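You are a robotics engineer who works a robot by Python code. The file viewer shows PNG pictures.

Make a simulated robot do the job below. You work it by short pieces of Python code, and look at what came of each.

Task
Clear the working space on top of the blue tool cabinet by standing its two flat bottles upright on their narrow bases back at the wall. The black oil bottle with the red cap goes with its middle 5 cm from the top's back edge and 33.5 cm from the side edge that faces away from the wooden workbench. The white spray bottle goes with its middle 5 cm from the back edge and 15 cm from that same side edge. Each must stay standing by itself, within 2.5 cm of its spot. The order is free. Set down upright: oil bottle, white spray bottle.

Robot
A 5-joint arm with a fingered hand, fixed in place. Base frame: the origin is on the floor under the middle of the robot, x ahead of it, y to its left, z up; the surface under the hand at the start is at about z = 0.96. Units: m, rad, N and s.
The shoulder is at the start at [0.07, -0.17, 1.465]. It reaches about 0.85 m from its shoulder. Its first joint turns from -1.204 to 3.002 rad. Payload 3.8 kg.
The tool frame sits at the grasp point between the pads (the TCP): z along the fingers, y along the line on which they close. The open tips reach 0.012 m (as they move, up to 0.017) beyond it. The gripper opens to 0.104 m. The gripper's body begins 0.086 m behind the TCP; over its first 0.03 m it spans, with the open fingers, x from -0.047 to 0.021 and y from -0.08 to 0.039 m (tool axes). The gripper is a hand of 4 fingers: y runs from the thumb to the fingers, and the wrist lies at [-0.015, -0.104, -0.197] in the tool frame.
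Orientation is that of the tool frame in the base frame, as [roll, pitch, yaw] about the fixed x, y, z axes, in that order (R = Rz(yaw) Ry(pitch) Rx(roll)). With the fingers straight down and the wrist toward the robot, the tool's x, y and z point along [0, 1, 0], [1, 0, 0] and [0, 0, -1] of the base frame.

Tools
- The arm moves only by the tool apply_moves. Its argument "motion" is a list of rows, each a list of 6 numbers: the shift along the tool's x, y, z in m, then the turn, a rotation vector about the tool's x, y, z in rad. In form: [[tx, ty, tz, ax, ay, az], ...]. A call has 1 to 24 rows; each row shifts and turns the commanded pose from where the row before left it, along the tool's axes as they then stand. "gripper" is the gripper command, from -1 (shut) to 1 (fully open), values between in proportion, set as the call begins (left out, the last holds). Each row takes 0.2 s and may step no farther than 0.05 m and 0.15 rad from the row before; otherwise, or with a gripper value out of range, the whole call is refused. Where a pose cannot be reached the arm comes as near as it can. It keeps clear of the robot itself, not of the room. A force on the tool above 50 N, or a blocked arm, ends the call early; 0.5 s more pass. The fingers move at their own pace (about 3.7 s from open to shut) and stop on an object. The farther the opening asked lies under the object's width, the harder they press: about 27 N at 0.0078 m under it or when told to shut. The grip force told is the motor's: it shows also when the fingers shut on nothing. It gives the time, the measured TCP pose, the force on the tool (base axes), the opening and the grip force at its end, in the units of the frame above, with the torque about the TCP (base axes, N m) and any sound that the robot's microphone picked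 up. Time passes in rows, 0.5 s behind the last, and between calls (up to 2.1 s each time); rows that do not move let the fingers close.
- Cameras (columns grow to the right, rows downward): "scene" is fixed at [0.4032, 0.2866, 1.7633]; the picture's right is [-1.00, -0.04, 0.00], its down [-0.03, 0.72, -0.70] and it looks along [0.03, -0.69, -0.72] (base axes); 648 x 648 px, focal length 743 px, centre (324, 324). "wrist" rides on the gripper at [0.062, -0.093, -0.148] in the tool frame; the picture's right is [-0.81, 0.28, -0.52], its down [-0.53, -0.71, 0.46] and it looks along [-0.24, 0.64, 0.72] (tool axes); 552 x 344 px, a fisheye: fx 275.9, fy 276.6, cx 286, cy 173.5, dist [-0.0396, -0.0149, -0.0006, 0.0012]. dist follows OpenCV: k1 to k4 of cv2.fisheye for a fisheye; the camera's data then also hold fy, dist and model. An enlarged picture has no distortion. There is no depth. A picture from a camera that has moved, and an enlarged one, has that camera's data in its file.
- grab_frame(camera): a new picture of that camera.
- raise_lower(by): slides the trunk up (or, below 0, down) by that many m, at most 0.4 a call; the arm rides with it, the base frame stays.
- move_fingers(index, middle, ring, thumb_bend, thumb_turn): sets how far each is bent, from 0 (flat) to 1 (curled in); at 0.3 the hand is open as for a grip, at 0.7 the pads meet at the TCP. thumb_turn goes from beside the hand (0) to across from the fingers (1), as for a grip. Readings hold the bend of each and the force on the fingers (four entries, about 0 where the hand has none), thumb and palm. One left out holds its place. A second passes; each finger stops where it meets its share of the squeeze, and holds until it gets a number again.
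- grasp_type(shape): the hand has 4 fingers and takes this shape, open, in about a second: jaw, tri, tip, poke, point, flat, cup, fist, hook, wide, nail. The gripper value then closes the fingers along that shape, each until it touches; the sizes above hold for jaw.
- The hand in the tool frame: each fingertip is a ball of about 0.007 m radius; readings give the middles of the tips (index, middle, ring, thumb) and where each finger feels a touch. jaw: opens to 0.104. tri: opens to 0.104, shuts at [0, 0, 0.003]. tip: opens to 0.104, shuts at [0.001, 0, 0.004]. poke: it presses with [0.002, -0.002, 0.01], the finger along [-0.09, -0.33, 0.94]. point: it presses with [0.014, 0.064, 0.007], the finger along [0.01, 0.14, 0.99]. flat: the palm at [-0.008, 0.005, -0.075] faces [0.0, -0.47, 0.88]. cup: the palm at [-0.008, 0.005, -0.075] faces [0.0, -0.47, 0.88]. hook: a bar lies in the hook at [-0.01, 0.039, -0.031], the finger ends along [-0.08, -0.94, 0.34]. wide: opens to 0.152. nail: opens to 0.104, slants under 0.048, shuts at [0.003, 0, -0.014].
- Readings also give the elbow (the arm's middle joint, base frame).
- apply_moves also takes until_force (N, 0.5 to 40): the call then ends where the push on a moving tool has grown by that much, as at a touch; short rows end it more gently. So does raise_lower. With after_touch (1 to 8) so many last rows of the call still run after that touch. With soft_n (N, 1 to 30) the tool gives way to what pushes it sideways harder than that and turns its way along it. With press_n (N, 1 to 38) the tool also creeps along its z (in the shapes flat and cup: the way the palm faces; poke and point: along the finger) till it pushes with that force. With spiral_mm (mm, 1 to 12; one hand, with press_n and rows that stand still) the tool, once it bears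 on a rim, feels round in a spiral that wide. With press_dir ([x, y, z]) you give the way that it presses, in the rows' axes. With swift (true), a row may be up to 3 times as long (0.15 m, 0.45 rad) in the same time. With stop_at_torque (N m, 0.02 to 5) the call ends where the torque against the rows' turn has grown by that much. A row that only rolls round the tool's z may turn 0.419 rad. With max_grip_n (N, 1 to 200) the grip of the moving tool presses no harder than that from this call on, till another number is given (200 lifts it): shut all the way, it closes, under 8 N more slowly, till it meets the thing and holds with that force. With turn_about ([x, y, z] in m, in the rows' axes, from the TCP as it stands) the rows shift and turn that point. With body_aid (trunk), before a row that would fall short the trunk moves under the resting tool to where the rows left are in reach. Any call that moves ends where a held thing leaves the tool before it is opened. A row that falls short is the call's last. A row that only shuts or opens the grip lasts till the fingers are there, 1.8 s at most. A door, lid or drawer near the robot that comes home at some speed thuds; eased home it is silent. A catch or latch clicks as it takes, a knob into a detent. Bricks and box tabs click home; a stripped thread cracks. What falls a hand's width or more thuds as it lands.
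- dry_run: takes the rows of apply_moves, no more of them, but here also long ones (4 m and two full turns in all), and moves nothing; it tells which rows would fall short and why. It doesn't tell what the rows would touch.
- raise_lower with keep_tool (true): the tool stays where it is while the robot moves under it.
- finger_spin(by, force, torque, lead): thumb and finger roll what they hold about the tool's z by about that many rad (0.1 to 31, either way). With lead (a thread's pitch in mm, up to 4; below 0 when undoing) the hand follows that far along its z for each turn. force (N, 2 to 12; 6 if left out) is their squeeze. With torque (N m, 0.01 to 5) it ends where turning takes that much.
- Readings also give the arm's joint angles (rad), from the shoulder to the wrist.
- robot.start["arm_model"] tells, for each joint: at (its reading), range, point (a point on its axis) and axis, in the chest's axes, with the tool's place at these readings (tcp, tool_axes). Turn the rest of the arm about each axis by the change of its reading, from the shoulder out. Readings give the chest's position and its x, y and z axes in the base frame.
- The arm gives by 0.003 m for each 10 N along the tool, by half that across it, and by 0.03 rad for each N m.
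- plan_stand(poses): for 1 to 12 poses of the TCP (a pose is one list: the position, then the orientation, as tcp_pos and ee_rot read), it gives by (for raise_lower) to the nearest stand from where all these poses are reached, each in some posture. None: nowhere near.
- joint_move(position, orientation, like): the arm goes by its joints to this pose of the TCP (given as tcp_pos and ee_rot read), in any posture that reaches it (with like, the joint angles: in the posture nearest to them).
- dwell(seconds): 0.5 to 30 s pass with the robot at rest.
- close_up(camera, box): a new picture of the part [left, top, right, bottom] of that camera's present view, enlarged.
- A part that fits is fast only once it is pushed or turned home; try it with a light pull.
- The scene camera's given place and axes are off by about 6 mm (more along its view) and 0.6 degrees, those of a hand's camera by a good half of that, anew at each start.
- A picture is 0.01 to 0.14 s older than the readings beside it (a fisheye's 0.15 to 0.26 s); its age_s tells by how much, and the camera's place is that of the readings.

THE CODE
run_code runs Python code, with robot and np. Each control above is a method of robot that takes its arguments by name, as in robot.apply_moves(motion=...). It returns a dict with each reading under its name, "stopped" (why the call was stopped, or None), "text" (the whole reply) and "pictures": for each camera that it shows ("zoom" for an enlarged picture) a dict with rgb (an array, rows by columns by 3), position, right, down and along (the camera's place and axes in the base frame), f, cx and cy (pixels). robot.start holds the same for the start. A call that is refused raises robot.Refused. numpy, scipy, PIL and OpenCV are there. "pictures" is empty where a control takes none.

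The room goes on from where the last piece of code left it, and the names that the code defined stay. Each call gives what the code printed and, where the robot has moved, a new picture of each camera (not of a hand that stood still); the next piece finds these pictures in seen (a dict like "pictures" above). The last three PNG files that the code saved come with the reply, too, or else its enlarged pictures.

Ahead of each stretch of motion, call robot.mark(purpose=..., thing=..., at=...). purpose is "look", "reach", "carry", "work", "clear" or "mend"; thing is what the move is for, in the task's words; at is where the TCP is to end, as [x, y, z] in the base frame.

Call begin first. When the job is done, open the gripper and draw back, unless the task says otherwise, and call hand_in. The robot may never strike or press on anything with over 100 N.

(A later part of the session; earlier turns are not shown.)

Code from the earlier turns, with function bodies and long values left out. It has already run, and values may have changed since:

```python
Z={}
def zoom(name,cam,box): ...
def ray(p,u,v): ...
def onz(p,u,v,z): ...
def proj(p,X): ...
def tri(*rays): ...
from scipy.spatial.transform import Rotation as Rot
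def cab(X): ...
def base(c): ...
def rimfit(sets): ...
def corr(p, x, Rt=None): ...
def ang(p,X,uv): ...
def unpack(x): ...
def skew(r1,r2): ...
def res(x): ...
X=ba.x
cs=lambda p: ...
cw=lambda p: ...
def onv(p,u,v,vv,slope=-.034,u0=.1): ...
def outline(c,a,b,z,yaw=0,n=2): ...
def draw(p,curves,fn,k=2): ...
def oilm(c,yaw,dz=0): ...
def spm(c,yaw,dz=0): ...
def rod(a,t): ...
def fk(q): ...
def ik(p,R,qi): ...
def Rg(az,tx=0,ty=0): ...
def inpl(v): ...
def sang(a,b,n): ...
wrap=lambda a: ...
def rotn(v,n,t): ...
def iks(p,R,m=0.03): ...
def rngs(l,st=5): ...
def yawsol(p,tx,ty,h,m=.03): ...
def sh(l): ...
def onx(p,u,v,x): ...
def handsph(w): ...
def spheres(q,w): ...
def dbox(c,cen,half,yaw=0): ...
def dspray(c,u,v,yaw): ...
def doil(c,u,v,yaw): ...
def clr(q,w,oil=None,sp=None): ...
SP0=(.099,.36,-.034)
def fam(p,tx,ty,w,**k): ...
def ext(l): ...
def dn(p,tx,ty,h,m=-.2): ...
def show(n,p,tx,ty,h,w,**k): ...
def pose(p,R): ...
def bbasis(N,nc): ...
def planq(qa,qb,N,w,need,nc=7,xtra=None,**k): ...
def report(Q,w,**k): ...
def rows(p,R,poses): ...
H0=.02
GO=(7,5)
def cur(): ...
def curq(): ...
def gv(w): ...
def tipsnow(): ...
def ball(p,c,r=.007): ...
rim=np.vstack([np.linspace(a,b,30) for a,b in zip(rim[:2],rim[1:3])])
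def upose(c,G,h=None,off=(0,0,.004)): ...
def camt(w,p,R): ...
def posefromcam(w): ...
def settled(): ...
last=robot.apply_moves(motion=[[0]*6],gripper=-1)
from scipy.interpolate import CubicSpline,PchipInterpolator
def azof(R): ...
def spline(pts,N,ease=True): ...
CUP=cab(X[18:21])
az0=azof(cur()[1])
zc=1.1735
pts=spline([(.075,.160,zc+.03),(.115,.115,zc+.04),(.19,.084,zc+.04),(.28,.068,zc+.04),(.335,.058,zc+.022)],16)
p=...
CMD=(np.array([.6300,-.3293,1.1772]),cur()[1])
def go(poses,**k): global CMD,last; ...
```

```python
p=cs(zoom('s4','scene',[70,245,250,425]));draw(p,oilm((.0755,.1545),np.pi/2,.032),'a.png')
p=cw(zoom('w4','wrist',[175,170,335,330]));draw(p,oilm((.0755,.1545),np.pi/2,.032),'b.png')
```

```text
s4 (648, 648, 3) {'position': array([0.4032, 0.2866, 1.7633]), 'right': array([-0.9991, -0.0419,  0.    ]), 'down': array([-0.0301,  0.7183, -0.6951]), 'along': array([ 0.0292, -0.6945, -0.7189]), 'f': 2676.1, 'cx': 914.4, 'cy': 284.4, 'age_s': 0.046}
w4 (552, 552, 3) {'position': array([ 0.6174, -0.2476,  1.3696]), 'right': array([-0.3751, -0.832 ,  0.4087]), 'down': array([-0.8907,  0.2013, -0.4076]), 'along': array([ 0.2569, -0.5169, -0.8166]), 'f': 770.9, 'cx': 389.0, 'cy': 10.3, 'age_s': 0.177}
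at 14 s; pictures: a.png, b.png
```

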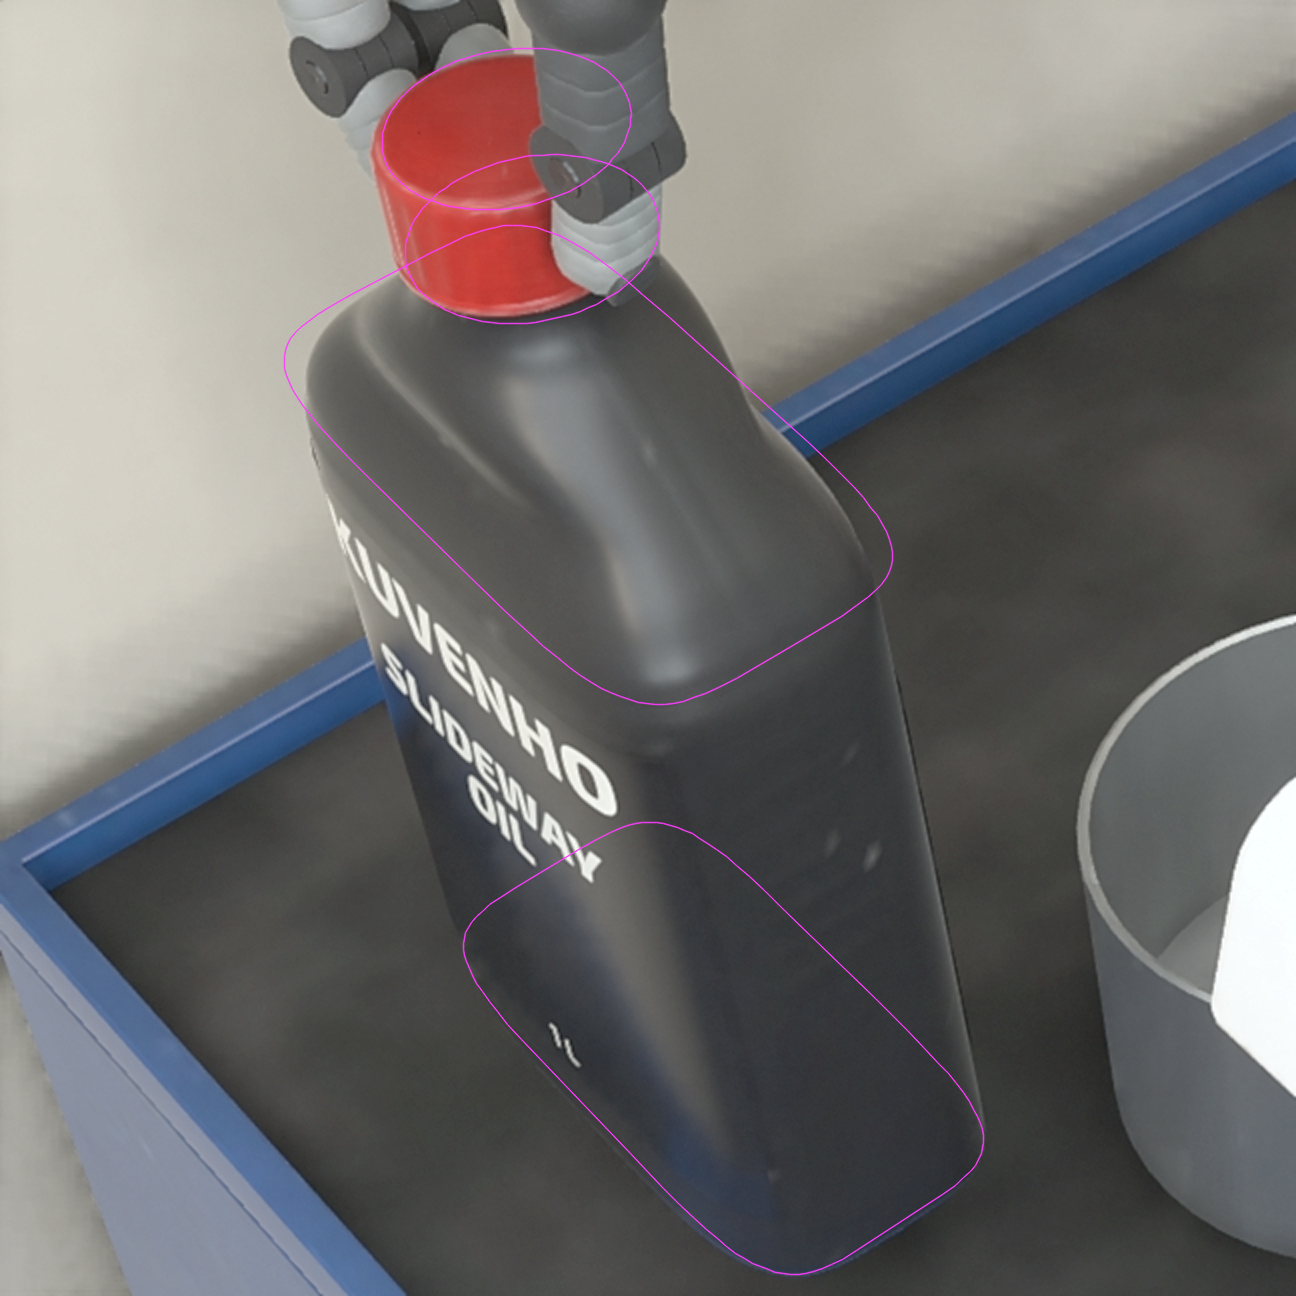

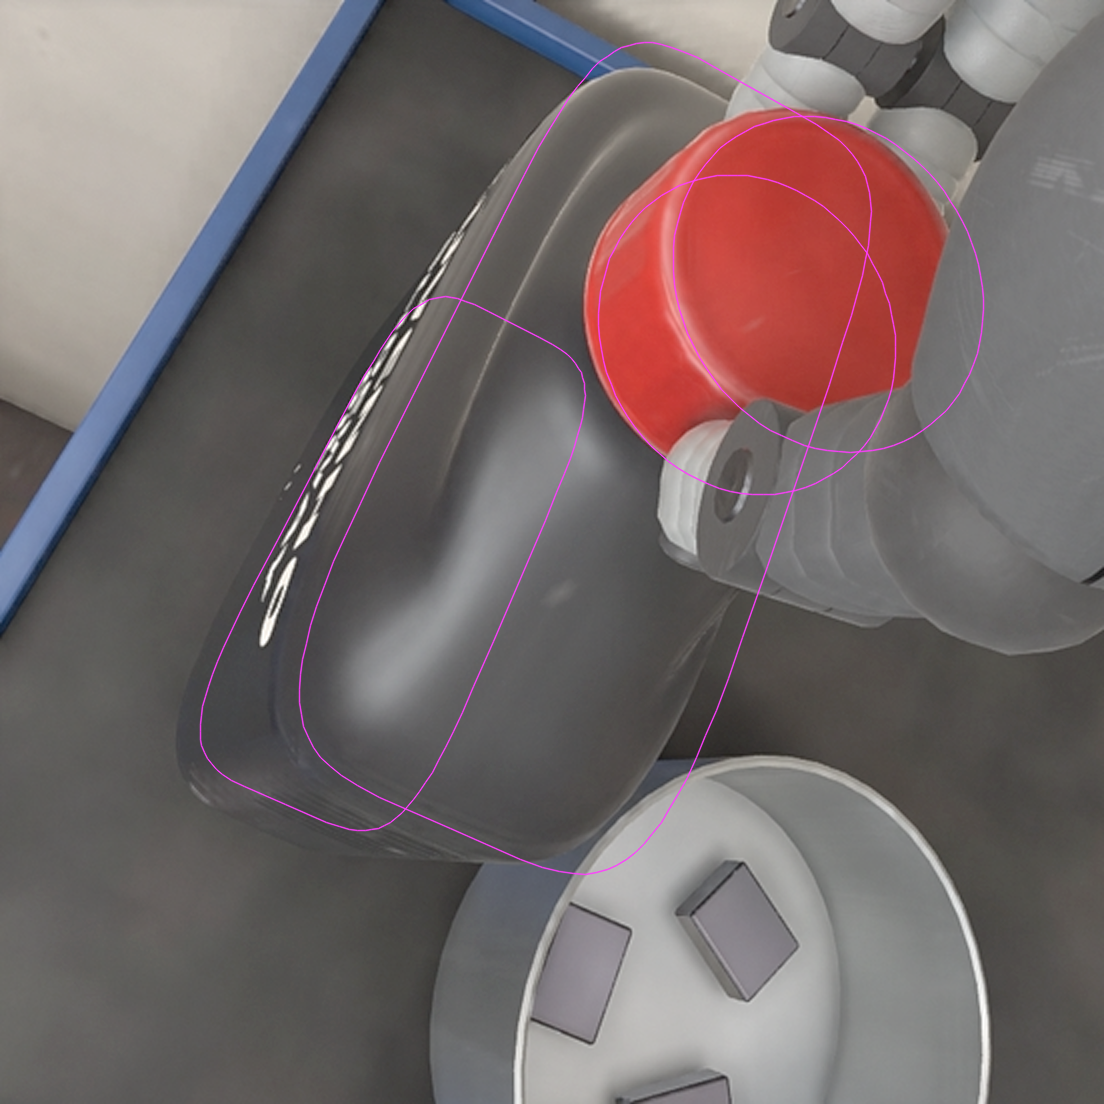

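```python
pts=spline([(.075,.154,zc+.032),(.097,.110,zc+.04),(.16,.080,zc+.04),(.27,.066,zc+.036),(.336,.054,zc+.020)],19)
ok=True;poses=[]
for c in pts:
    p,R=upose(base(c),GO);poses.append((p,R));q=dn(p,*GO,H0)[1];yaw=np.pi/2-np.radians(azof(R)-az0);ol=cab(outline(c,.058,.028,1.,yaw,5))
    cc=np.linalg.norm(ol[:,:2]-CUP[:2],axis=1).min()-.053;cl=clr(q,.035,sp=SP0)
    print(c.round(3),round(cc,3),ol[:,1].min().round(3),round(cl['wall'],3));ok&=cc>.02 and cl['wall']>.015
t=robot.dry_run(motion=rows(*CMD,poses))['text'];print(t)
if ok and 'every row is in reach' in t:go(poses)
```

```text
[0.077 0.146 1.207] 0.029 0.088 0.089
[0.081 0.135 1.21 ] 0.03 0.077 0.079
[0.087 0.124 1.212] 0.03 0.065 0.068
[0.095 0.113 1.213] 0.031 0.054 0.057
[0.105 0.103 1.214] 0.03 0.044 0.049
[0.121 0.094 1.214] 0.029 0.034 0.041
[0.14  0.086 1.214] 0.028 0.026 0.033
[0.16  0.08  1.214] 0.027 0.021 0.028
[0.179 0.077 1.213] 0.029 0.017 0.025
[0.199 0.074 1.213] 0.032 0.016 0.024
[0.22  0.072 1.212] 0.038 0.015 0.023
[0.24  0.07  1.211] 0.046 0.014 0.023
[0.259 0.068 1.21 ] 0.056 0.014 0.024
[0.276 0.065 1.209] 0.067 0.014 0.023
[0.292 0.062 1.206] 0.079 0.013 0.023
[0.307 0.06  1.203] 0.089 0.013 0.023
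[0.319 0.057 1.199] 0.099 0.012 0.023
[0.329 0.055 1.196] 0.107 0.012 0.022
[0.336 0.054 1.194] 0.113 0.011 0.02
every row is in reach
fingertips at the last pose, as now bent (base frame): [[0.52, -0.612, 1.192], [0.504, -0.605, 1.19], [0.49, -0.581, 1.26], [0.528, -0.566, 1.197]]
time: 17.9
tcp_pos: [0.518, -0.5883, 1.1972]
ee_rot: [-3.02, -0.08, -0.375]
wrist_force: [0.0, -0.8, -9.4]
moment: [-0.03, 0.02, 0.01]
gripper_width: 0.0268
gripper_force: 26.9
shape: tri
bend: [0.58, 0.6, 1.0, 0.57, 1.0]
finger forces: [13.7, 12.2, 0.0, 0.0, 23.6, 0.0]
fingertips: [[0.0089, 0.0216, 0.0043], [-0.0083, 0.0206, 0.0043], [-0.0244, -0.0043, -0.0647], [0.0, -0.0236, 0.0032]]
touch: [[0.0078, 0.0177, 0.0051], [-0.0064, 0.0168, 0.0039], -, [0.0007, -0.02, 0.0035]]
joint angles: [0.759, 0.737, 0.0, 1.103, 0.0, -1.852, 1.452]
elbow: [0.2657, -0.3958, 1.3238]
joints allow a turn about the tool's z of: [0.0, 0.0]
trunk travel left (down, up): [-0.937, 0.003]
chest position: [0.0013, -0.0023, 1.4851]
chest axes: [[1.0, 0.0, -0.0011], [0.0, 1.0, 0.0014], [0.0011, -0.0014, 1.0]]
cab [0.3372 0.0556 1.1972] err [-0.0015  0.0006 -0.0003] [0.0015 0.0065 0.0042]
at 18 s; pictures: scene, wrist
```

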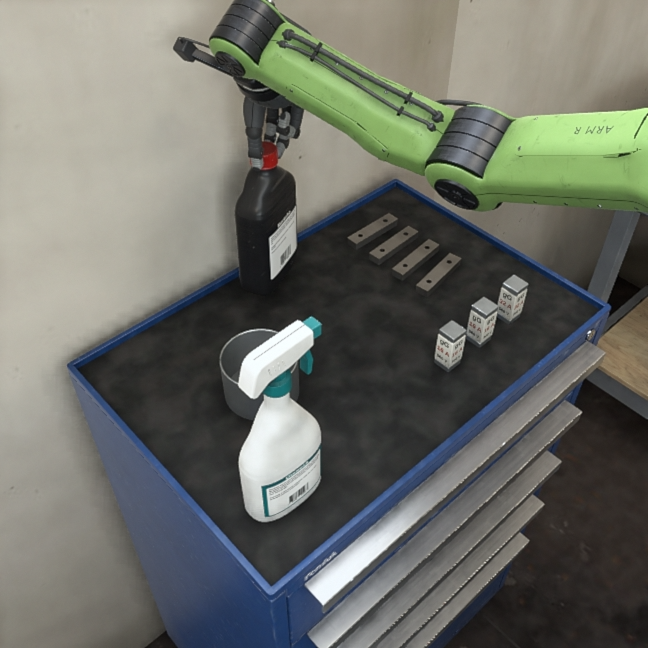

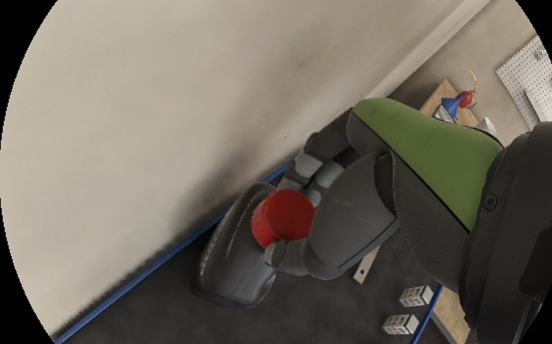

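```python
yawo=np.pi/2-np.radians(azof(cur()[1])-az0);print(np.degrees(yawo))
p=cs(zoom('s5','scene',[180,125,360,305]));draw(p,oilm((.336,.055),yawo,.02)+[rim],'a.png')
p=cw(zoom('w5','wrist',[160,160,330,330]));draw(p,oilm((.336,.055),yawo,.02)+[rim[36:]],'b.png')
```

```text
156.1025157024318
s5 (648, 648, 3) {'position': array([0.4032, 0.2866, 1.7633]), 'right': array([-0.9991, -0.0419,  0.    ]), 'down': array([-0.0301,  0.7183, -0.6951]), 'along': array([ 0.0292, -0.6945, -0.7189]), 'f': 2676.1, 'cx': 518.4, 'cy': 716.4, 'age_s': 0.042}
w5 (552, 552, 3) {'position': array([ 0.591 , -0.5384,  1.3569]), 'right': array([-0.91  , -0.0032,  0.4144]), 'down': array([-0.1882,  0.8942, -0.4063]), 'along': array([-0.3693, -0.4477, -0.8143]), 'f': 713.5, 'cx': 417.6, 'cy': 37.7, 'age_s': 0.173}
at 19 s; pictures: a.png, b.png
```

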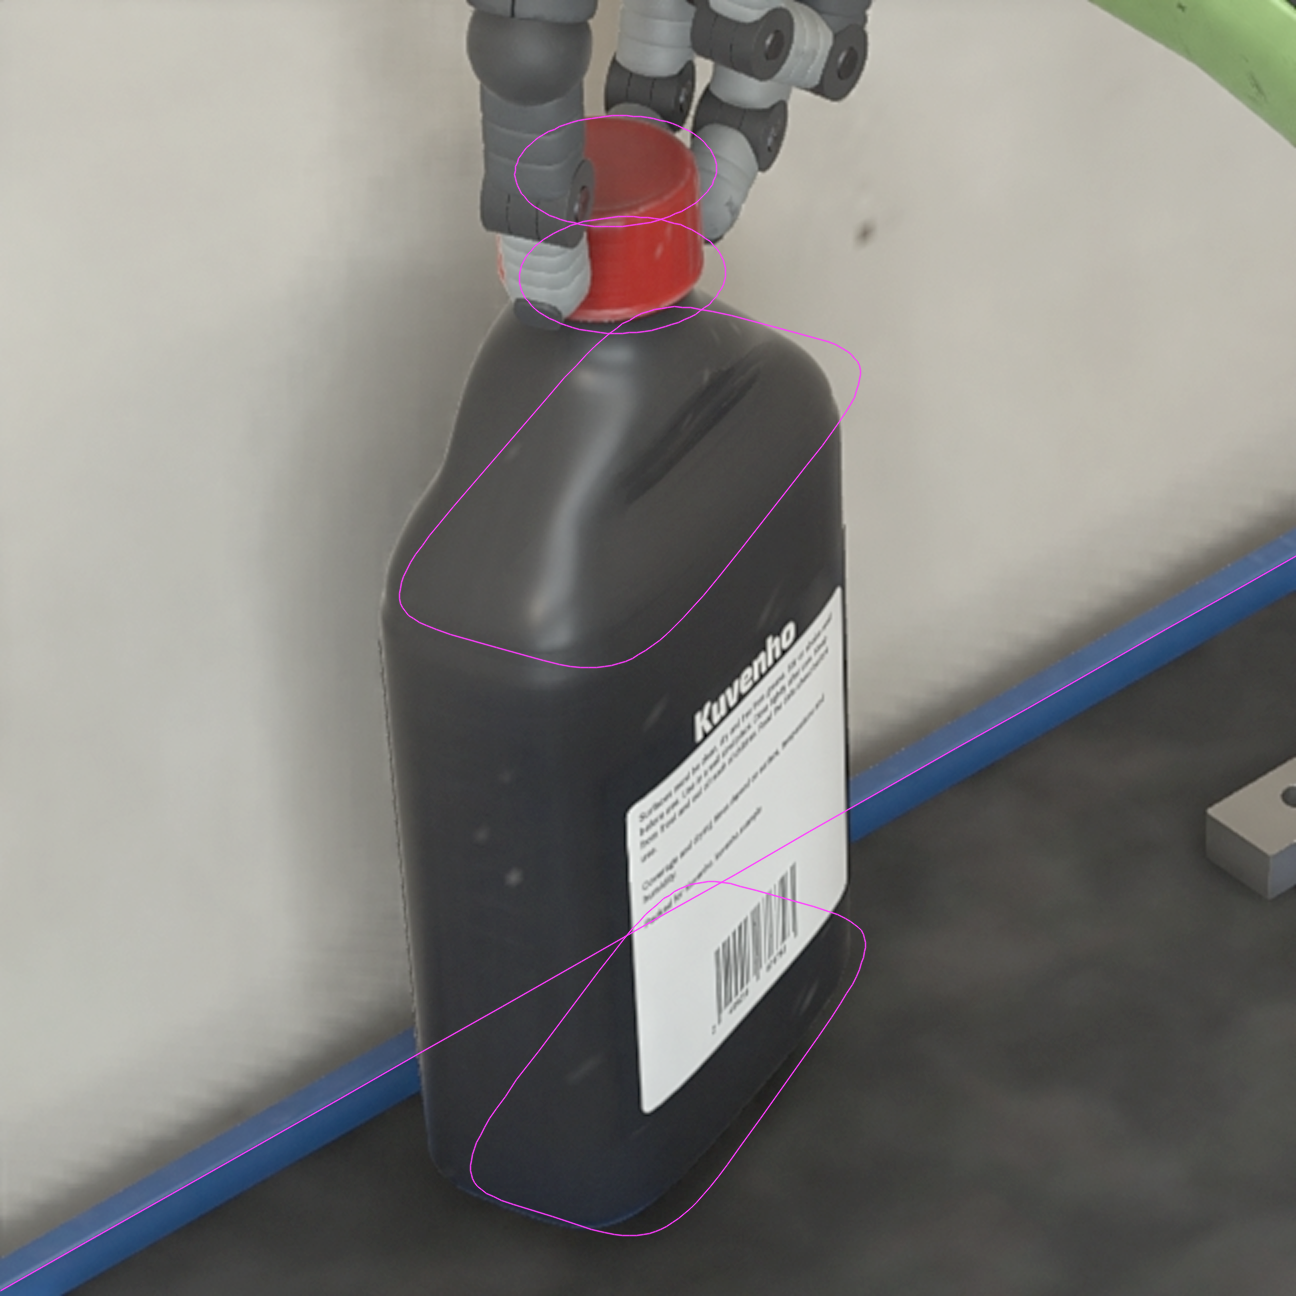

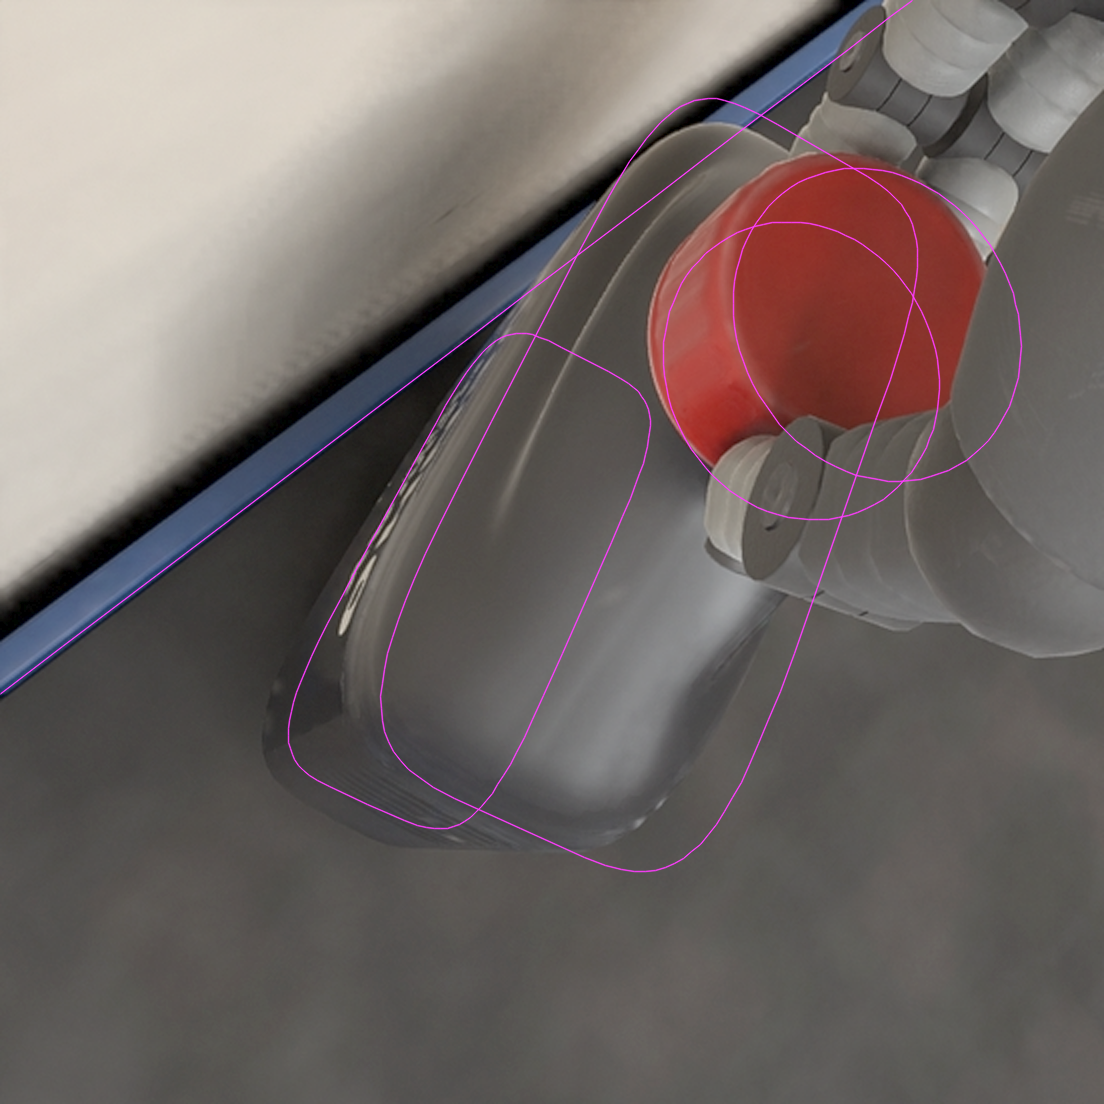

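```python
L=[(.338,.056,.016),(.340,.057,.011),(.340,.057,.007),(.340,.057,.0045),(.340,.057,.0025),(.340,.057,.001),(.340,.057,-.0005),(.340,.057,-.002)]
go([upose(base([u,v,zc+dz]),GO) for u,v,dz in L],until_force=9)
```

```text
time: 20.6
tcp_pos: [0.5144, -0.5883, 1.1757]
ee_rot: [-3.02, -0.086, -0.434]
wrist_force: [0.3, -0.1, -5.7]
moment: [-0.05, 0.05, 0.02]
gripper_width: 0.0263
gripper_force: 27.3
shape: tri
bend: [0.58, 0.6, 1.0, 0.57, 1.0]
finger forces: [13.6, 12.7, 0.1, 0.0, 24.5, 0.1]
fingertips: [[0.0089, 0.0216, 0.0043], [-0.008, 0.0206, 0.0035], [-0.0244, -0.0043, -0.0647], [0.0013, -0.0249, 0.0031]]
touch: [[0.0084, 0.0183, 0.0053], [-0.007, 0.017, 0.0036], -, [0.0014, -0.0196, 0.0028]]
joint angles: [0.73, 0.728, 0.0, 1.082, 0.0, -1.833, 1.524]
elbow: [0.2649, -0.3926, 1.3149]
joints allow a turn about the tool's z of: [0.0, 0.0]
trunk travel left (down, up): [-0.937, 0.003]
chest position: [0.0006, -0.0007, 1.4831]
chest axes: [[1.0, 0.0, -0.0006], [0.0, 1.0, 0.0008], [0.0006, -0.0008, 1.0]]
cab [0.3398 0.0581 1.1757] err [-0.0001  0.0013  0.0002] [-0.0007  0.001  -0.0029]
at 21 s; pictures: scene, wrist
```

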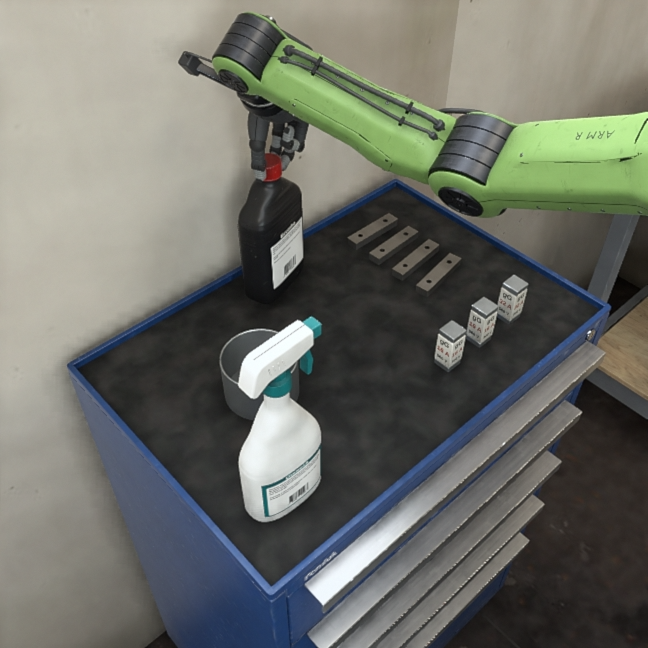

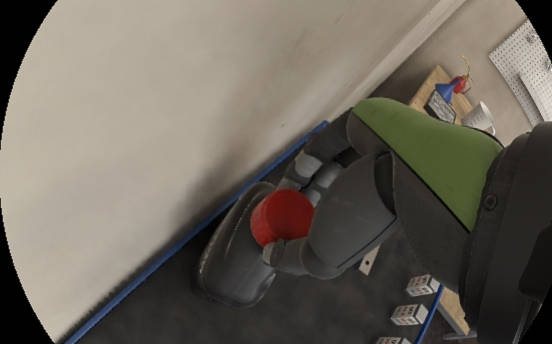

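```python
go([upose(base([u,v,zc+dz]),GO) for u,v,dz in[(.3395,.0567,-.003),(.339,.0565,-.004)]],until_force=7)
yawo=np.pi/2-np.radians(azof(cur()[1])-az0);print(np.degrees(yawo))
p=cs(zoom('s6','scene',[180,135,360,315]));draw(p,oilm((.335,.055),yawo,0)+[rim],'a.png')
```

```text
time: 21.4
tcp_pos: [0.5138, -0.5878, 1.1769]
ee_rot: [-3.023, -0.084, -0.424]
wrist_force: [-0.1, 1.0, -1.0]
moment: [-0.06, 0.04, -0.02]
gripper_width: 0.0262
gripper_force: 26.5
shape: tri
bend: [0.58, 0.6, 1.0, 0.57, 1.0]
finger forces: [13.7, 13.9, 0.0, 0.0, 25.7, 0.0]
fingertips: [[0.0089, 0.0216, 0.0043], [-0.008, 0.0206, 0.0035], [-0.0244, -0.0043, -0.0647], [0.0013, -0.0249, 0.0031]]
touch: [[0.0088, 0.0179, 0.0053], [-0.0058, 0.0175, 0.0042], -, [0.0007, -0.0201, 0.0022]]
joint angles: [0.728, 0.726, 0.0, 1.08, 0.0, -1.826, 1.518]
elbow: [0.2608, -0.3951, 1.3123]
joints allow a turn about the tool's z of: [0.0, 0.0]
trunk travel left (down, up): [-0.937, 0.003]
chest position: [0.0001, 0.0003, 1.4841]
chest axes: [[1.0, 0.0, 0.0], [0.0, 1.0, 0.0], [0.0, 0.0, 1.0]]
cab [0.3399 0.0589 1.1769] err [-0.0018  0.0014  0.0034] [-0.0026  0.004  -0.0016]
158.89673075969318
s6 (648, 648, 3) {'position': array([0.4032, 0.2866, 1.7633]), 'right': array([-0.9991, -0.0419,  0.    ]), 'down': array([-0.0301,  0.7183, -0.6951]), 'along': array([ 0.0292, -0.6945, -0.7189]), 'f': 2676.1, 'cx': 518.4, 'cy': 680.4, 'age_s': 0.1}
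at 21 s; pictures: scene, wrist, a.png
```

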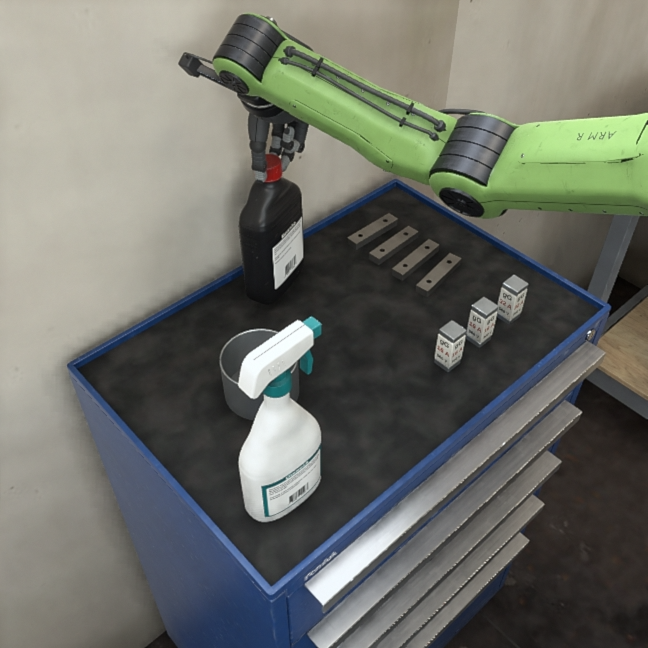

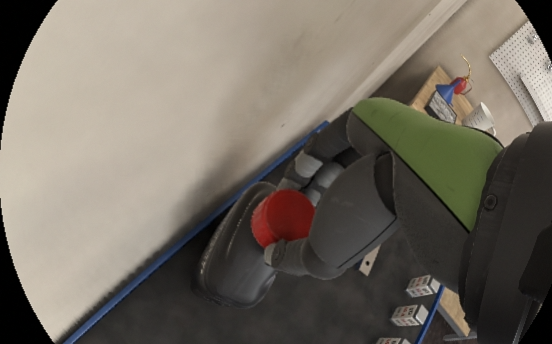

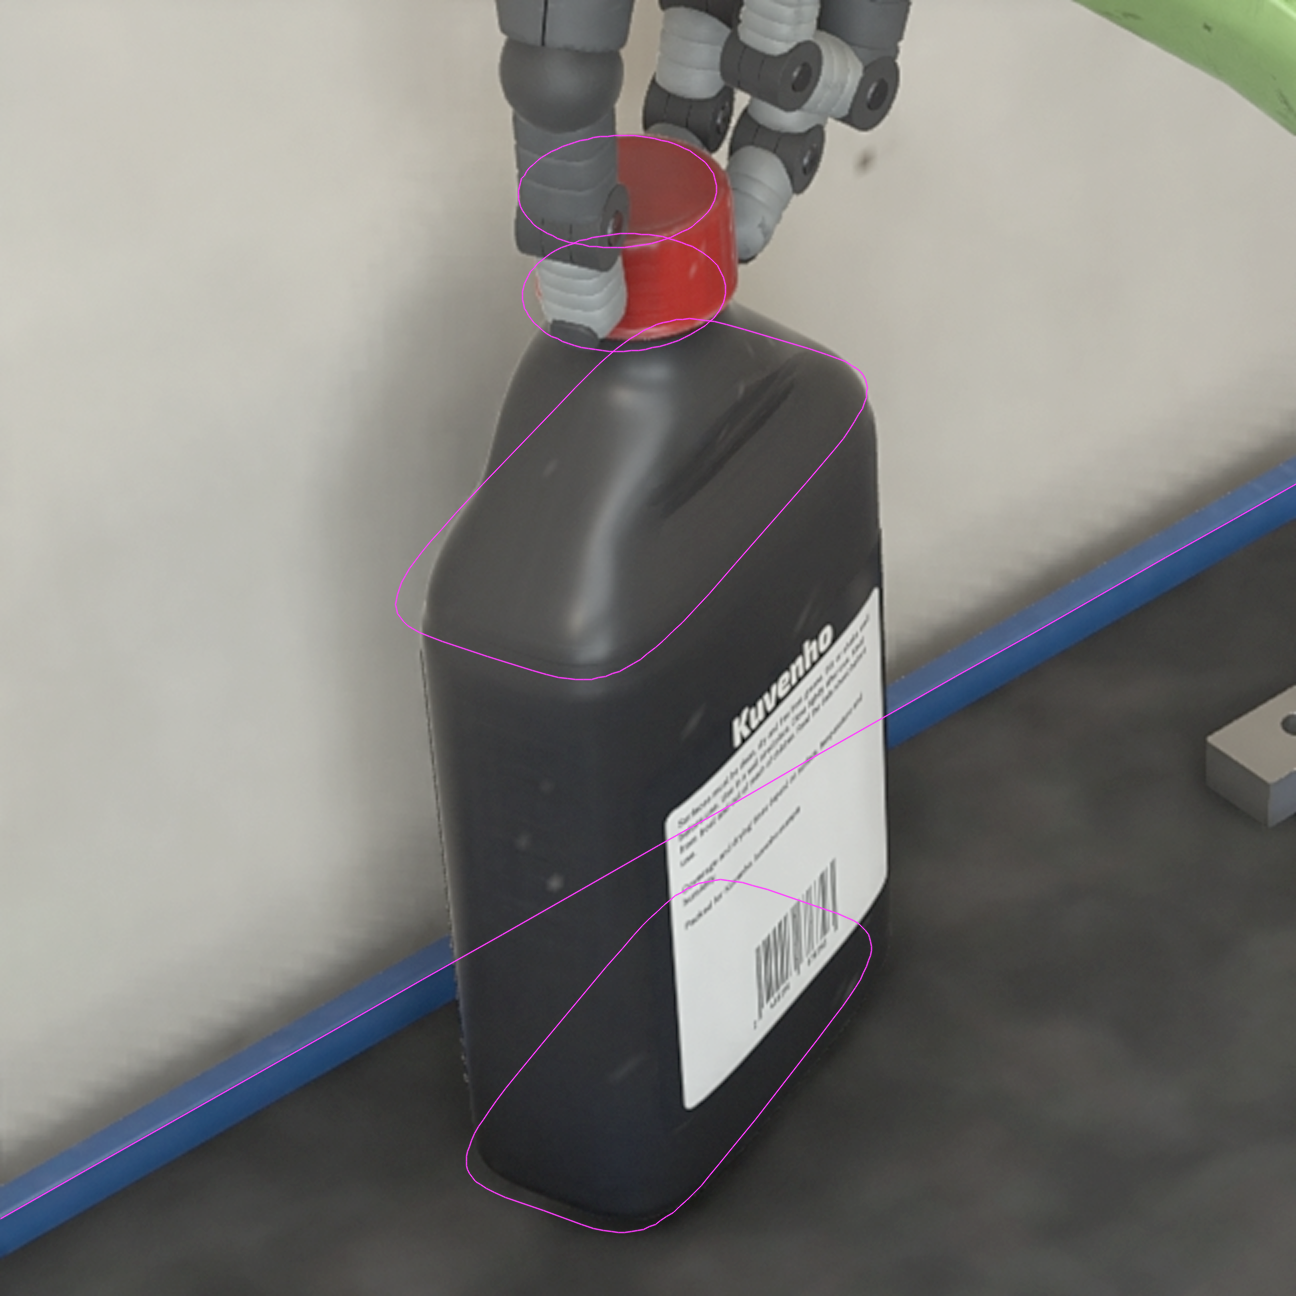

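```python
def dspray(c,u,v,yaw):
    cy,sy=np.cos(yaw),np.sin(yaw)
    return np.min([dbox(c,[u,v,1.05],[.054,.028,.09],yaw),dbox(c,[u+.009*cy,v+.009*sy,1.185],[.048,.0125,.0445],yaw)],0)
def handsph(w):
    k=(0.104-w)/2
    return np.array([[.008,.059-k,.004,.0075],[-.009,.059-k,.004,.0075],[0,-.059+k,.004,.0075],
      [.010,.047-.55*k,-.033,.011],[-.011,.064-.55*k,-.036,.011],[-.01,.065-.8*k,-.012,.009],[-.03,.008,-.035,.011],[-.027,-.008,-.05,.011],[0,-.052+.8*k,-.016,.011],
      [.012,.033,-.072,.013],[-.011,.036,-.074,.014],[-.034,.033,-.07,.013],[0,-.03,-.06,.02],
      [0,.005,-.09,.024],[-.023,.005,-.09,.024],[0,-.03,-.11,.025],[-.023,-.03,-.11,.025],
      [-.015,-.06,-.138,.038],[-.015,-.08,-.165,.038],[.066,-.10,-.158,.024]])
OIL1=(.338,.056,yawo);GS=(-3,26);WO=.058
up=[upose(base([.339,.057+dv,zc+dz]),GO) for dz,dv in((.004,0),(.016,.0005),(.029,.002))]
qa=dn(up[-1][0],*GO,H0)[1];print(qa,[clr(dn(p,*GO,H0)[1],WO) for p,_ in up])
pg,Rgs=upose(base([.099,.360,1.2145]),GS);qb=dn(pg,*GS,H0)[1];print(azof(Rgs),qb)
N=22
def xt(Q,p,R):
    return np.array([60*max(min(.014+.0022*(N-i),.03)-clr(Q[i],WO,sp=SP0)['sp'],0) for i in range(N-12,N)])
Q2=planq(qa,qb,N,WO,dict(wall=.022,oil=.018),nc=9,xtra=xt,oil=OIL1)
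report(Q2,WO,oil=OIL1,sp=SP0)
```

```text
[ 0.7656  0.7441  1.12   -1.8892  1.4847  0.02  ] [{'wall': np.float64(0.018821495448661338), 'top': np.float64(0.12991092959320033)}, {'wall': np.float64(0.019603049672405087), 'top': np.float64(0.14191231947337263)}, {'wall': np.float64(0.021158289096295926), 'top': np.float64(0.15491388992177252)}]
-43.151459588382046 [ 0.142   0.2286  2.4555 -1.8105  0.9586  0.02  ]
[ 0.77  0.74  1.12 -1.89  1.48  0.02] [0.339 0.059 1.207] [0 0] {'wall': 0.021, 'top': 0.155, 'oil': 0.013, 'sp': 0.181}
[ 0.73  0.73  1.23 -1.92  1.47  0.02] [0.323 0.066 1.218] [0.021 0.07 ] {'wall': 0.038, 'top': 0.167, 'oil': 0.016, 'sp': 0.176}
[ 0.7   0.72  1.34 -1.94  1.46  0.02] [0.307 0.074 1.226] [0.02 0.07] {'wall': 0.046, 'top': 0.176, 'oil': 0.025, 'sp': 0.17}
[ 0.66  0.71  1.43 -1.95  1.45  0.02] [0.291 0.084 1.232] [0.019 0.07 ] {'wall': 0.055, 'top': 0.181, 'oil': 0.03, 'sp': 0.163}
[ 0.63  0.69  1.53 -1.95  1.44  0.02] [0.275 0.094 1.235] [0.02  0.069] {'wall': 0.064, 'top': 0.185, 'oil': 0.038, 'sp': 0.155}
[ 0.59  0.68  1.61 -1.96  1.43  0.02] [0.259 0.106 1.238] [0.02  0.068] {'wall': 0.074, 'top': 0.187, 'oil': 0.05, 'sp': 0.148}
[ 0.56  0.66  1.7  -1.96  1.42  0.02] [0.244 0.119 1.24 ] [0.02  0.067] {'wall': 0.086, 'top': 0.178, 'oil': 0.065, 'sp': 0.141}
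[ 0.53  0.64  1.78 -1.96  1.42  0.02] [0.229 0.133 1.242] [0.021 0.065] {'wall': 0.099, 'top': 0.17, 'oil': 0.081, 'sp': 0.135}
[ 0.5   0.62  1.85 -1.96  1.41  0.02] [0.215 0.148 1.244] [0.021 0.064] {'wall': 0.113, 'top': 0.161, 'oil': 0.097, 'sp': 0.128}
[ 0.47  0.6   1.93 -1.95  1.39  0.02] [0.201 0.164 1.247] [0.021 0.064] {'wall': 0.128, 'top': 0.153, 'oil': 0.115, 'sp': 0.123}
[ 0.45  0.58  2.   -1.95  1.38  0.02] [0.187 0.181 1.249] [0.021 0.063] {'wall': 0.143, 'top': 0.146, 'oil': 0.133, 'sp': 0.119}
[ 0.42  0.55  2.06 -1.95  1.36  0.02] [0.174 0.198 1.251] [0.022 0.063] {'wall': 0.16, 'top': 0.138, 'oil': 0.149, 'sp': 0.11}
[ 0.4   0.52  2.13 -1.95  1.34  0.02] [0.162 0.216 1.254] [0.022 0.062] {'wall': 0.176, 'top': 0.13, 'oil': 0.166, 'sp': 0.093}
[ 0.38  0.49  2.19 -1.95  1.32  0.02] [0.15  0.234 1.257] [0.022 0.062] {'wall': 0.192, 'top': 0.123, 'oil': 0.183, 'sp': 0.076}
[ 0.37  0.46  2.25 -1.95  1.29  0.02] [0.139 0.252 1.259] [0.022 0.061] {'wall': 0.208, 'top': 0.115, 'oil': 0.201, 'sp': 0.059}
[ 0.35  0.42  2.3  -1.95  1.26  0.02] [0.128 0.271 1.262] [0.022 0.06 ] {'wall': 0.225, 'top': 0.108, 'oil': 0.22, 'sp': 0.043}
[ 0.34  0.38  2.35 -1.95  1.23  0.02] [0.118 0.29  1.265] [0.022 0.058] {'wall': 0.242, 'top': 0.101, 'oil': 0.238, 'sp': 0.031}
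[ 0.33  0.33  2.4  -1.96  1.19  0.02] [0.109 0.309 1.267] [0.02  0.055] {'wall': 0.259, 'top': 0.095, 'oil': 0.256, 'sp': 0.026}
[ 0.31  0.29  2.43 -1.96  1.15  0.02] [0.102 0.326 1.266] [0.018 0.051] {'wall': 0.274, 'top': 0.09, 'oil': 0.27, 'sp': 0.025}
[ 0.28  0.26  2.46 -1.95  1.11  0.02] [0.098 0.34  1.262] [0.016 0.048] {'wall': 0.287, 'top': 0.086, 'oil': 0.28, 'sp': 0.021}
[ 0.25  0.23  2.47 -1.93  1.06  0.02] [0.096 0.352 1.253] [0.015 0.048] {'wall': 0.297, 'top': 0.084, 'oil': 0.285, 'sp': 0.017}
[ 0.2   0.22  2.47 -1.88  1.01  0.02] [0.096 0.359 1.239] [0.016 0.054] {'wall': 0.303, 'top': 0.083, 'oil': 0.284, 'sp': 0.015}
[ 0.14  0.23  2.46 -1.81  0.96  0.02] [0.101 0.36  1.218] [0.021 0.068] {'wall': 0.303, 'top': 0.084, 'oil': 0.277, 'sp': -0.004}
at 21 s; pictures: none, as the robot has not moved
```

```python
pc,Rc=settled()
def onx(p,u,v,x):
    o,d=ray(p,u,v);o=Rc.T@(o-pc);d=Rc.T@d;return o+d*(x-o[0])/d[0]
for n,(u,v,xs) in dict(rDIP=(800,75,(-.032,-.035,-.038)),rPIP=(875,92,(-.036,-.039,-.042)),mDIP=(809,158,(-.015,-.018)),iDIP=(718,122,(.002,-.001))).items():
    for x in xs:print(n,onx(cs(Z['s6']),u/2,v/2,x))
p=cs(zoom('s7','scene',[230,90,330,190]));h=handsph(.033)
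draw(p,[ball(p,pc+Rc@a[:3],a[3]) for a in h[:9]]+[ball(p,pc+Rc@np.array(last['fingertips'][2]))],'a.png')
```

```text
rDIP [-0.032  -0.0074 -0.0466]
rDIP [-0.035  -0.0139 -0.0505]
rDIP [-0.038  -0.0204 -0.0544]
rPIP [-0.036   0.0183 -0.0333]
rPIP [-0.039   0.0115 -0.0373]
rPIP [-0.042   0.0048 -0.0414]
mDIP [-0.015   0.0378 -0.0027]
mDIP [-0.018   0.0312 -0.0067]
iDIP [ 0.002   0.0305 -0.0076]
iDIP [-0.001   0.0243 -0.0115]
s7 (648, 648, 3) {'position': array([0.4032, 0.2866, 1.7633]), 'right': array([-0.9991, -0.0419,  0.    ]), 'down': array([-0.0301,  0.7183, -0.6951]), 'along': array([ 0.0292, -0.6945, -0.7189]), 'f': 4816.9, 'cx': 609.1, 'cy': 1516.3, 'age_s': 0.1}
at 21 s; pictures: a.png
```

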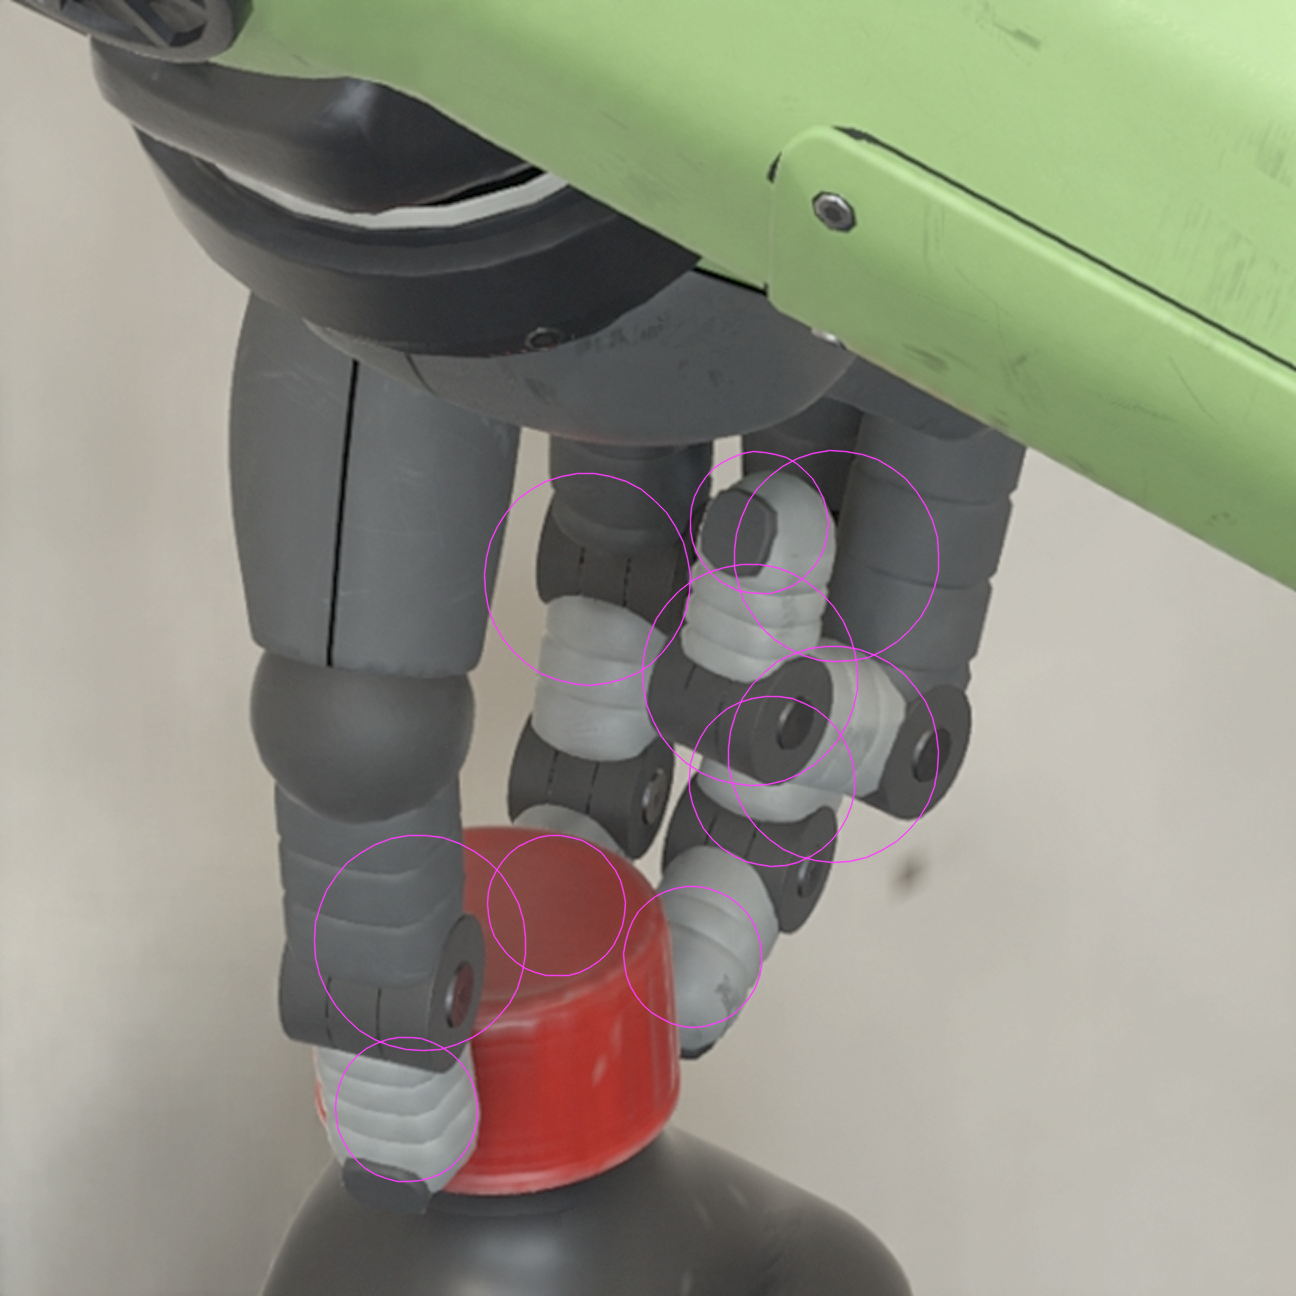

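```python
def handsph(w):
    k=(0.104-w)/2
    return np.array([[.008,.059-k,.004,.0075],[-.009,.059-k,.004,.0075],[0,-.059+k,.004,.0075],
      [.010,.047-.4*k,-.033,.011],[-.011,.064-.45*k,-.034,.010],[-.01,.065-.75*k,-.010,.009],[-.031,.014,-.037,.0095],[-.026,-.004,-.04,.0095],[0,-.052+.75*k,-.016,.011],
      [.012,.033,-.072,.013],[-.011,.036,-.074,.014],[-.034,.033,-.07,.013],[0,-.03,-.06,.02],
      [0,.005,-.09,.024],[-.023,.005,-.09,.024],[0,-.03,-.11,.025],[-.023,-.03,-.11,.025],
      [-.015,-.06,-.138,.038],[-.015,-.08,-.165,.038],[.066,-.10,-.158,.024]])
GS=(-5,20)
pg,Rgs=upose(base([.099,.360,1.2155]),GS);qb=dn(pg,*GS,H0)[1];print(azof(Rgs),qb)
N=20
Q2=planq(qa,qb,N,WO,dict(wall=.022,oil=.018),nc=9,xtra=xt,oil=OIL1)
report(Q2,WO,oil=OIL1,sp=SP0)
full=up+[fk(q)[:2] for q in Q2[1:]]
t=robot.dry_run(motion=rows(*CMD,full))['text'];print(t)
cm=min(min(clr(q,WO,oil=OIL1,sp=SP0).values()) for q in Q2[:-1]);print(cm)
if 'every row is in reach' in t and cm>.011:
    robot.mark(purpose='clear',thing='black oil bottle',at=list(map(float,up[-1][0])))
    go([up[0]],gripper=gv(WO)) if False else go([CMD],gripper=gv(WO))
```

```text
-36.506057632528346 [ 0.1779  0.2144  2.443  -1.8452  0.7898  0.02  ]
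[ 0.77  0.74  1.12 -1.89  1.48  0.02] [0.339 0.059 1.207] [0 0] {'wall': 0.021, 'top': 0.155, 'oil': 0.013, 'sp': 0.181}
[ 0.73  0.73  1.25 -1.92  1.45  0.02] [0.321 0.068 1.218] [0.024 0.089] {'wall': 0.038, 'top': 0.167, 'oil': 0.016, 'sp': 0.175}
[ 0.68  0.72  1.37 -1.94  1.43  0.02] [0.303 0.078 1.227] [0.023 0.09 ] {'wall': 0.047, 'top': 0.176, 'oil': 0.025, 'sp': 0.168}
[ 0.64  0.7   1.48 -1.95  1.4   0.02] [0.284 0.09  1.232] [0.023 0.09 ] {'wall': 0.058, 'top': 0.183, 'oil': 0.032, 'sp': 0.16}
[ 0.6   0.69  1.59 -1.96  1.38  0.02] [0.266 0.104 1.237] [0.023 0.089] {'wall': 0.07, 'top': 0.188, 'oil': 0.045, 'sp': 0.151}
[ 0.56  0.67  1.69 -1.96  1.36  0.02] [0.249 0.119 1.241] [0.023 0.087] {'wall': 0.084, 'top': 0.18, 'oil': 0.063, 'sp': 0.144}
[ 0.53  0.65  1.78 -1.96  1.33  0.02] [0.232 0.135 1.244] [0.024 0.085] {'wall': 0.099, 'top': 0.171, 'oil': 0.081, 'sp': 0.137}
[ 0.5   0.63  1.87 -1.96  1.31  0.02] [0.215 0.153 1.247] [0.024 0.082] {'wall': 0.116, 'top': 0.161, 'oil': 0.101, 'sp': 0.13}
[ 0.47  0.6   1.96 -1.96  1.28  0.02] [0.199 0.171 1.25 ] [0.025 0.08 ] {'wall': 0.132, 'top': 0.153, 'oil': 0.122, 'sp': 0.125}
[ 0.44  0.57  2.04 -1.96  1.25  0.02] [0.184 0.191 1.254] [0.025 0.078] {'wall': 0.149, 'top': 0.144, 'oil': 0.144, 'sp': 0.117}
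[ 0.42  0.54  2.11 -1.96  1.22  0.02] [0.17  0.211 1.257] [0.025 0.076] {'wall': 0.167, 'top': 0.135, 'oil': 0.163, 'sp': 0.097}
[ 0.4   0.5   2.18 -1.96  1.19  0.02] [0.156 0.231 1.26 ] [0.025 0.075] {'wall': 0.185, 'top': 0.127, 'oil': 0.182, 'sp': 0.078}
[ 0.38  0.46  2.25 -1.95  1.15  0.02] [0.143 0.252 1.263] [0.024 0.073] {'wall': 0.203, 'top': 0.118, 'oil': 0.203, 'sp': 0.059}
[ 0.36  0.42  2.31 -1.95  1.11  0.02] [0.132 0.272 1.266] [0.024 0.07 ] {'wall': 0.222, 'top': 0.11, 'oil': 0.223, 'sp': 0.042}
[ 0.35  0.38  2.36 -1.95  1.07  0.02] [0.12  0.293 1.269] [0.024 0.066] {'wall': 0.241, 'top': 0.103, 'oil': 0.244, 'sp': 0.03}
[ 0.33  0.33  2.41 -1.96  1.03  0.02] [0.111 0.313 1.27 ] [0.022 0.061] {'wall': 0.259, 'top': 0.095, 'oil': 0.263, 'sp': 0.026}
[ 0.32  0.28  2.45 -1.96  0.98  0.02] [0.103 0.33  1.268] [0.019 0.054] {'wall': 0.275, 'top': 0.09, 'oil': 0.278, 'sp': 0.025}
[ 0.29  0.25  2.47 -1.95  0.94  0.02] [0.098 0.345 1.263] [0.016 0.049] {'wall': 0.288, 'top': 0.086, 'oil': 0.289, 'sp': 0.02}
[ 0.26  0.22  2.47 -1.93  0.89  0.02] [0.096 0.355 1.253] [0.015 0.049] {'wall': 0.297, 'top': 0.084, 'oil': 0.292, 'sp': 0.017}
[ 0.22  0.21  2.47 -1.9   0.84  0.02] [0.097 0.36  1.238] [0.016 0.053] {'wall': 0.302, 'top': 0.083, 'oil': 0.29, 'sp': 0.016}
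[ 0.18  0.21  2.44 -1.85  0.79  0.02] [0.1   0.36  1.219] [0.019 0.062] {'wall': 0.301, 'top': 0.083, 'oil': 0.283, 'sp': 0.006}
every row is in reach
fingertips at the last pose, as now bent (base frame): [[0.494, -0.211, 1.22], [0.483, -0.223, 1.214], [0.437, -0.237, 1.271], [0.452, -0.189, 1.215]]
0.012553414223184262
time: 24.8
tcp_pos: [0.5122, -0.5891, 1.1779]
ee_rot: [-3.021, -0.081, -0.423]
wrist_force: [-0.1, 0.2, -0.1]
mean force: [0.02, 0.1, -1.41]
moment: [-0.03, 0.02, -0.02]
gripper_width: 0.0574
gripper_force: 0.1
shape: tri
bend: [0.47, 0.48, 0.95, 0.48, 1.0]
finger forces: [0.0, 0.0, 0.0, 0.0, 0.0, 0.0]
fingertips: [[0.0092, 0.0362, 0.0041], [-0.0077, 0.0357, 0.0037], [-0.0245, -0.0065, -0.0546], [0.0003, -0.037, 0.003]]
joint angles: [0.733, 0.728, 0.0, 1.075, 0.0, -1.827, 1.511]
elbow: [0.2619, -0.3956, 1.3159]
joints allow a turn about the tool's z of: [0.0, 0.0]
trunk travel left (down, up): [-0.936, 0.004]
chest position: [0.0001, -0.0002, 1.484]
chest axes: [[1.0, 0.0, -0.0001], [0.0, 1.0, 0.0003], [0.0001, -0.0003, 1.0]]
cab [0.3419 0.0591 1.1779] err [-0.0034  0.0001  0.0044] [ 0.0004  0.006  -0.0005]
at 25 s; pictures: scene, wrist
```

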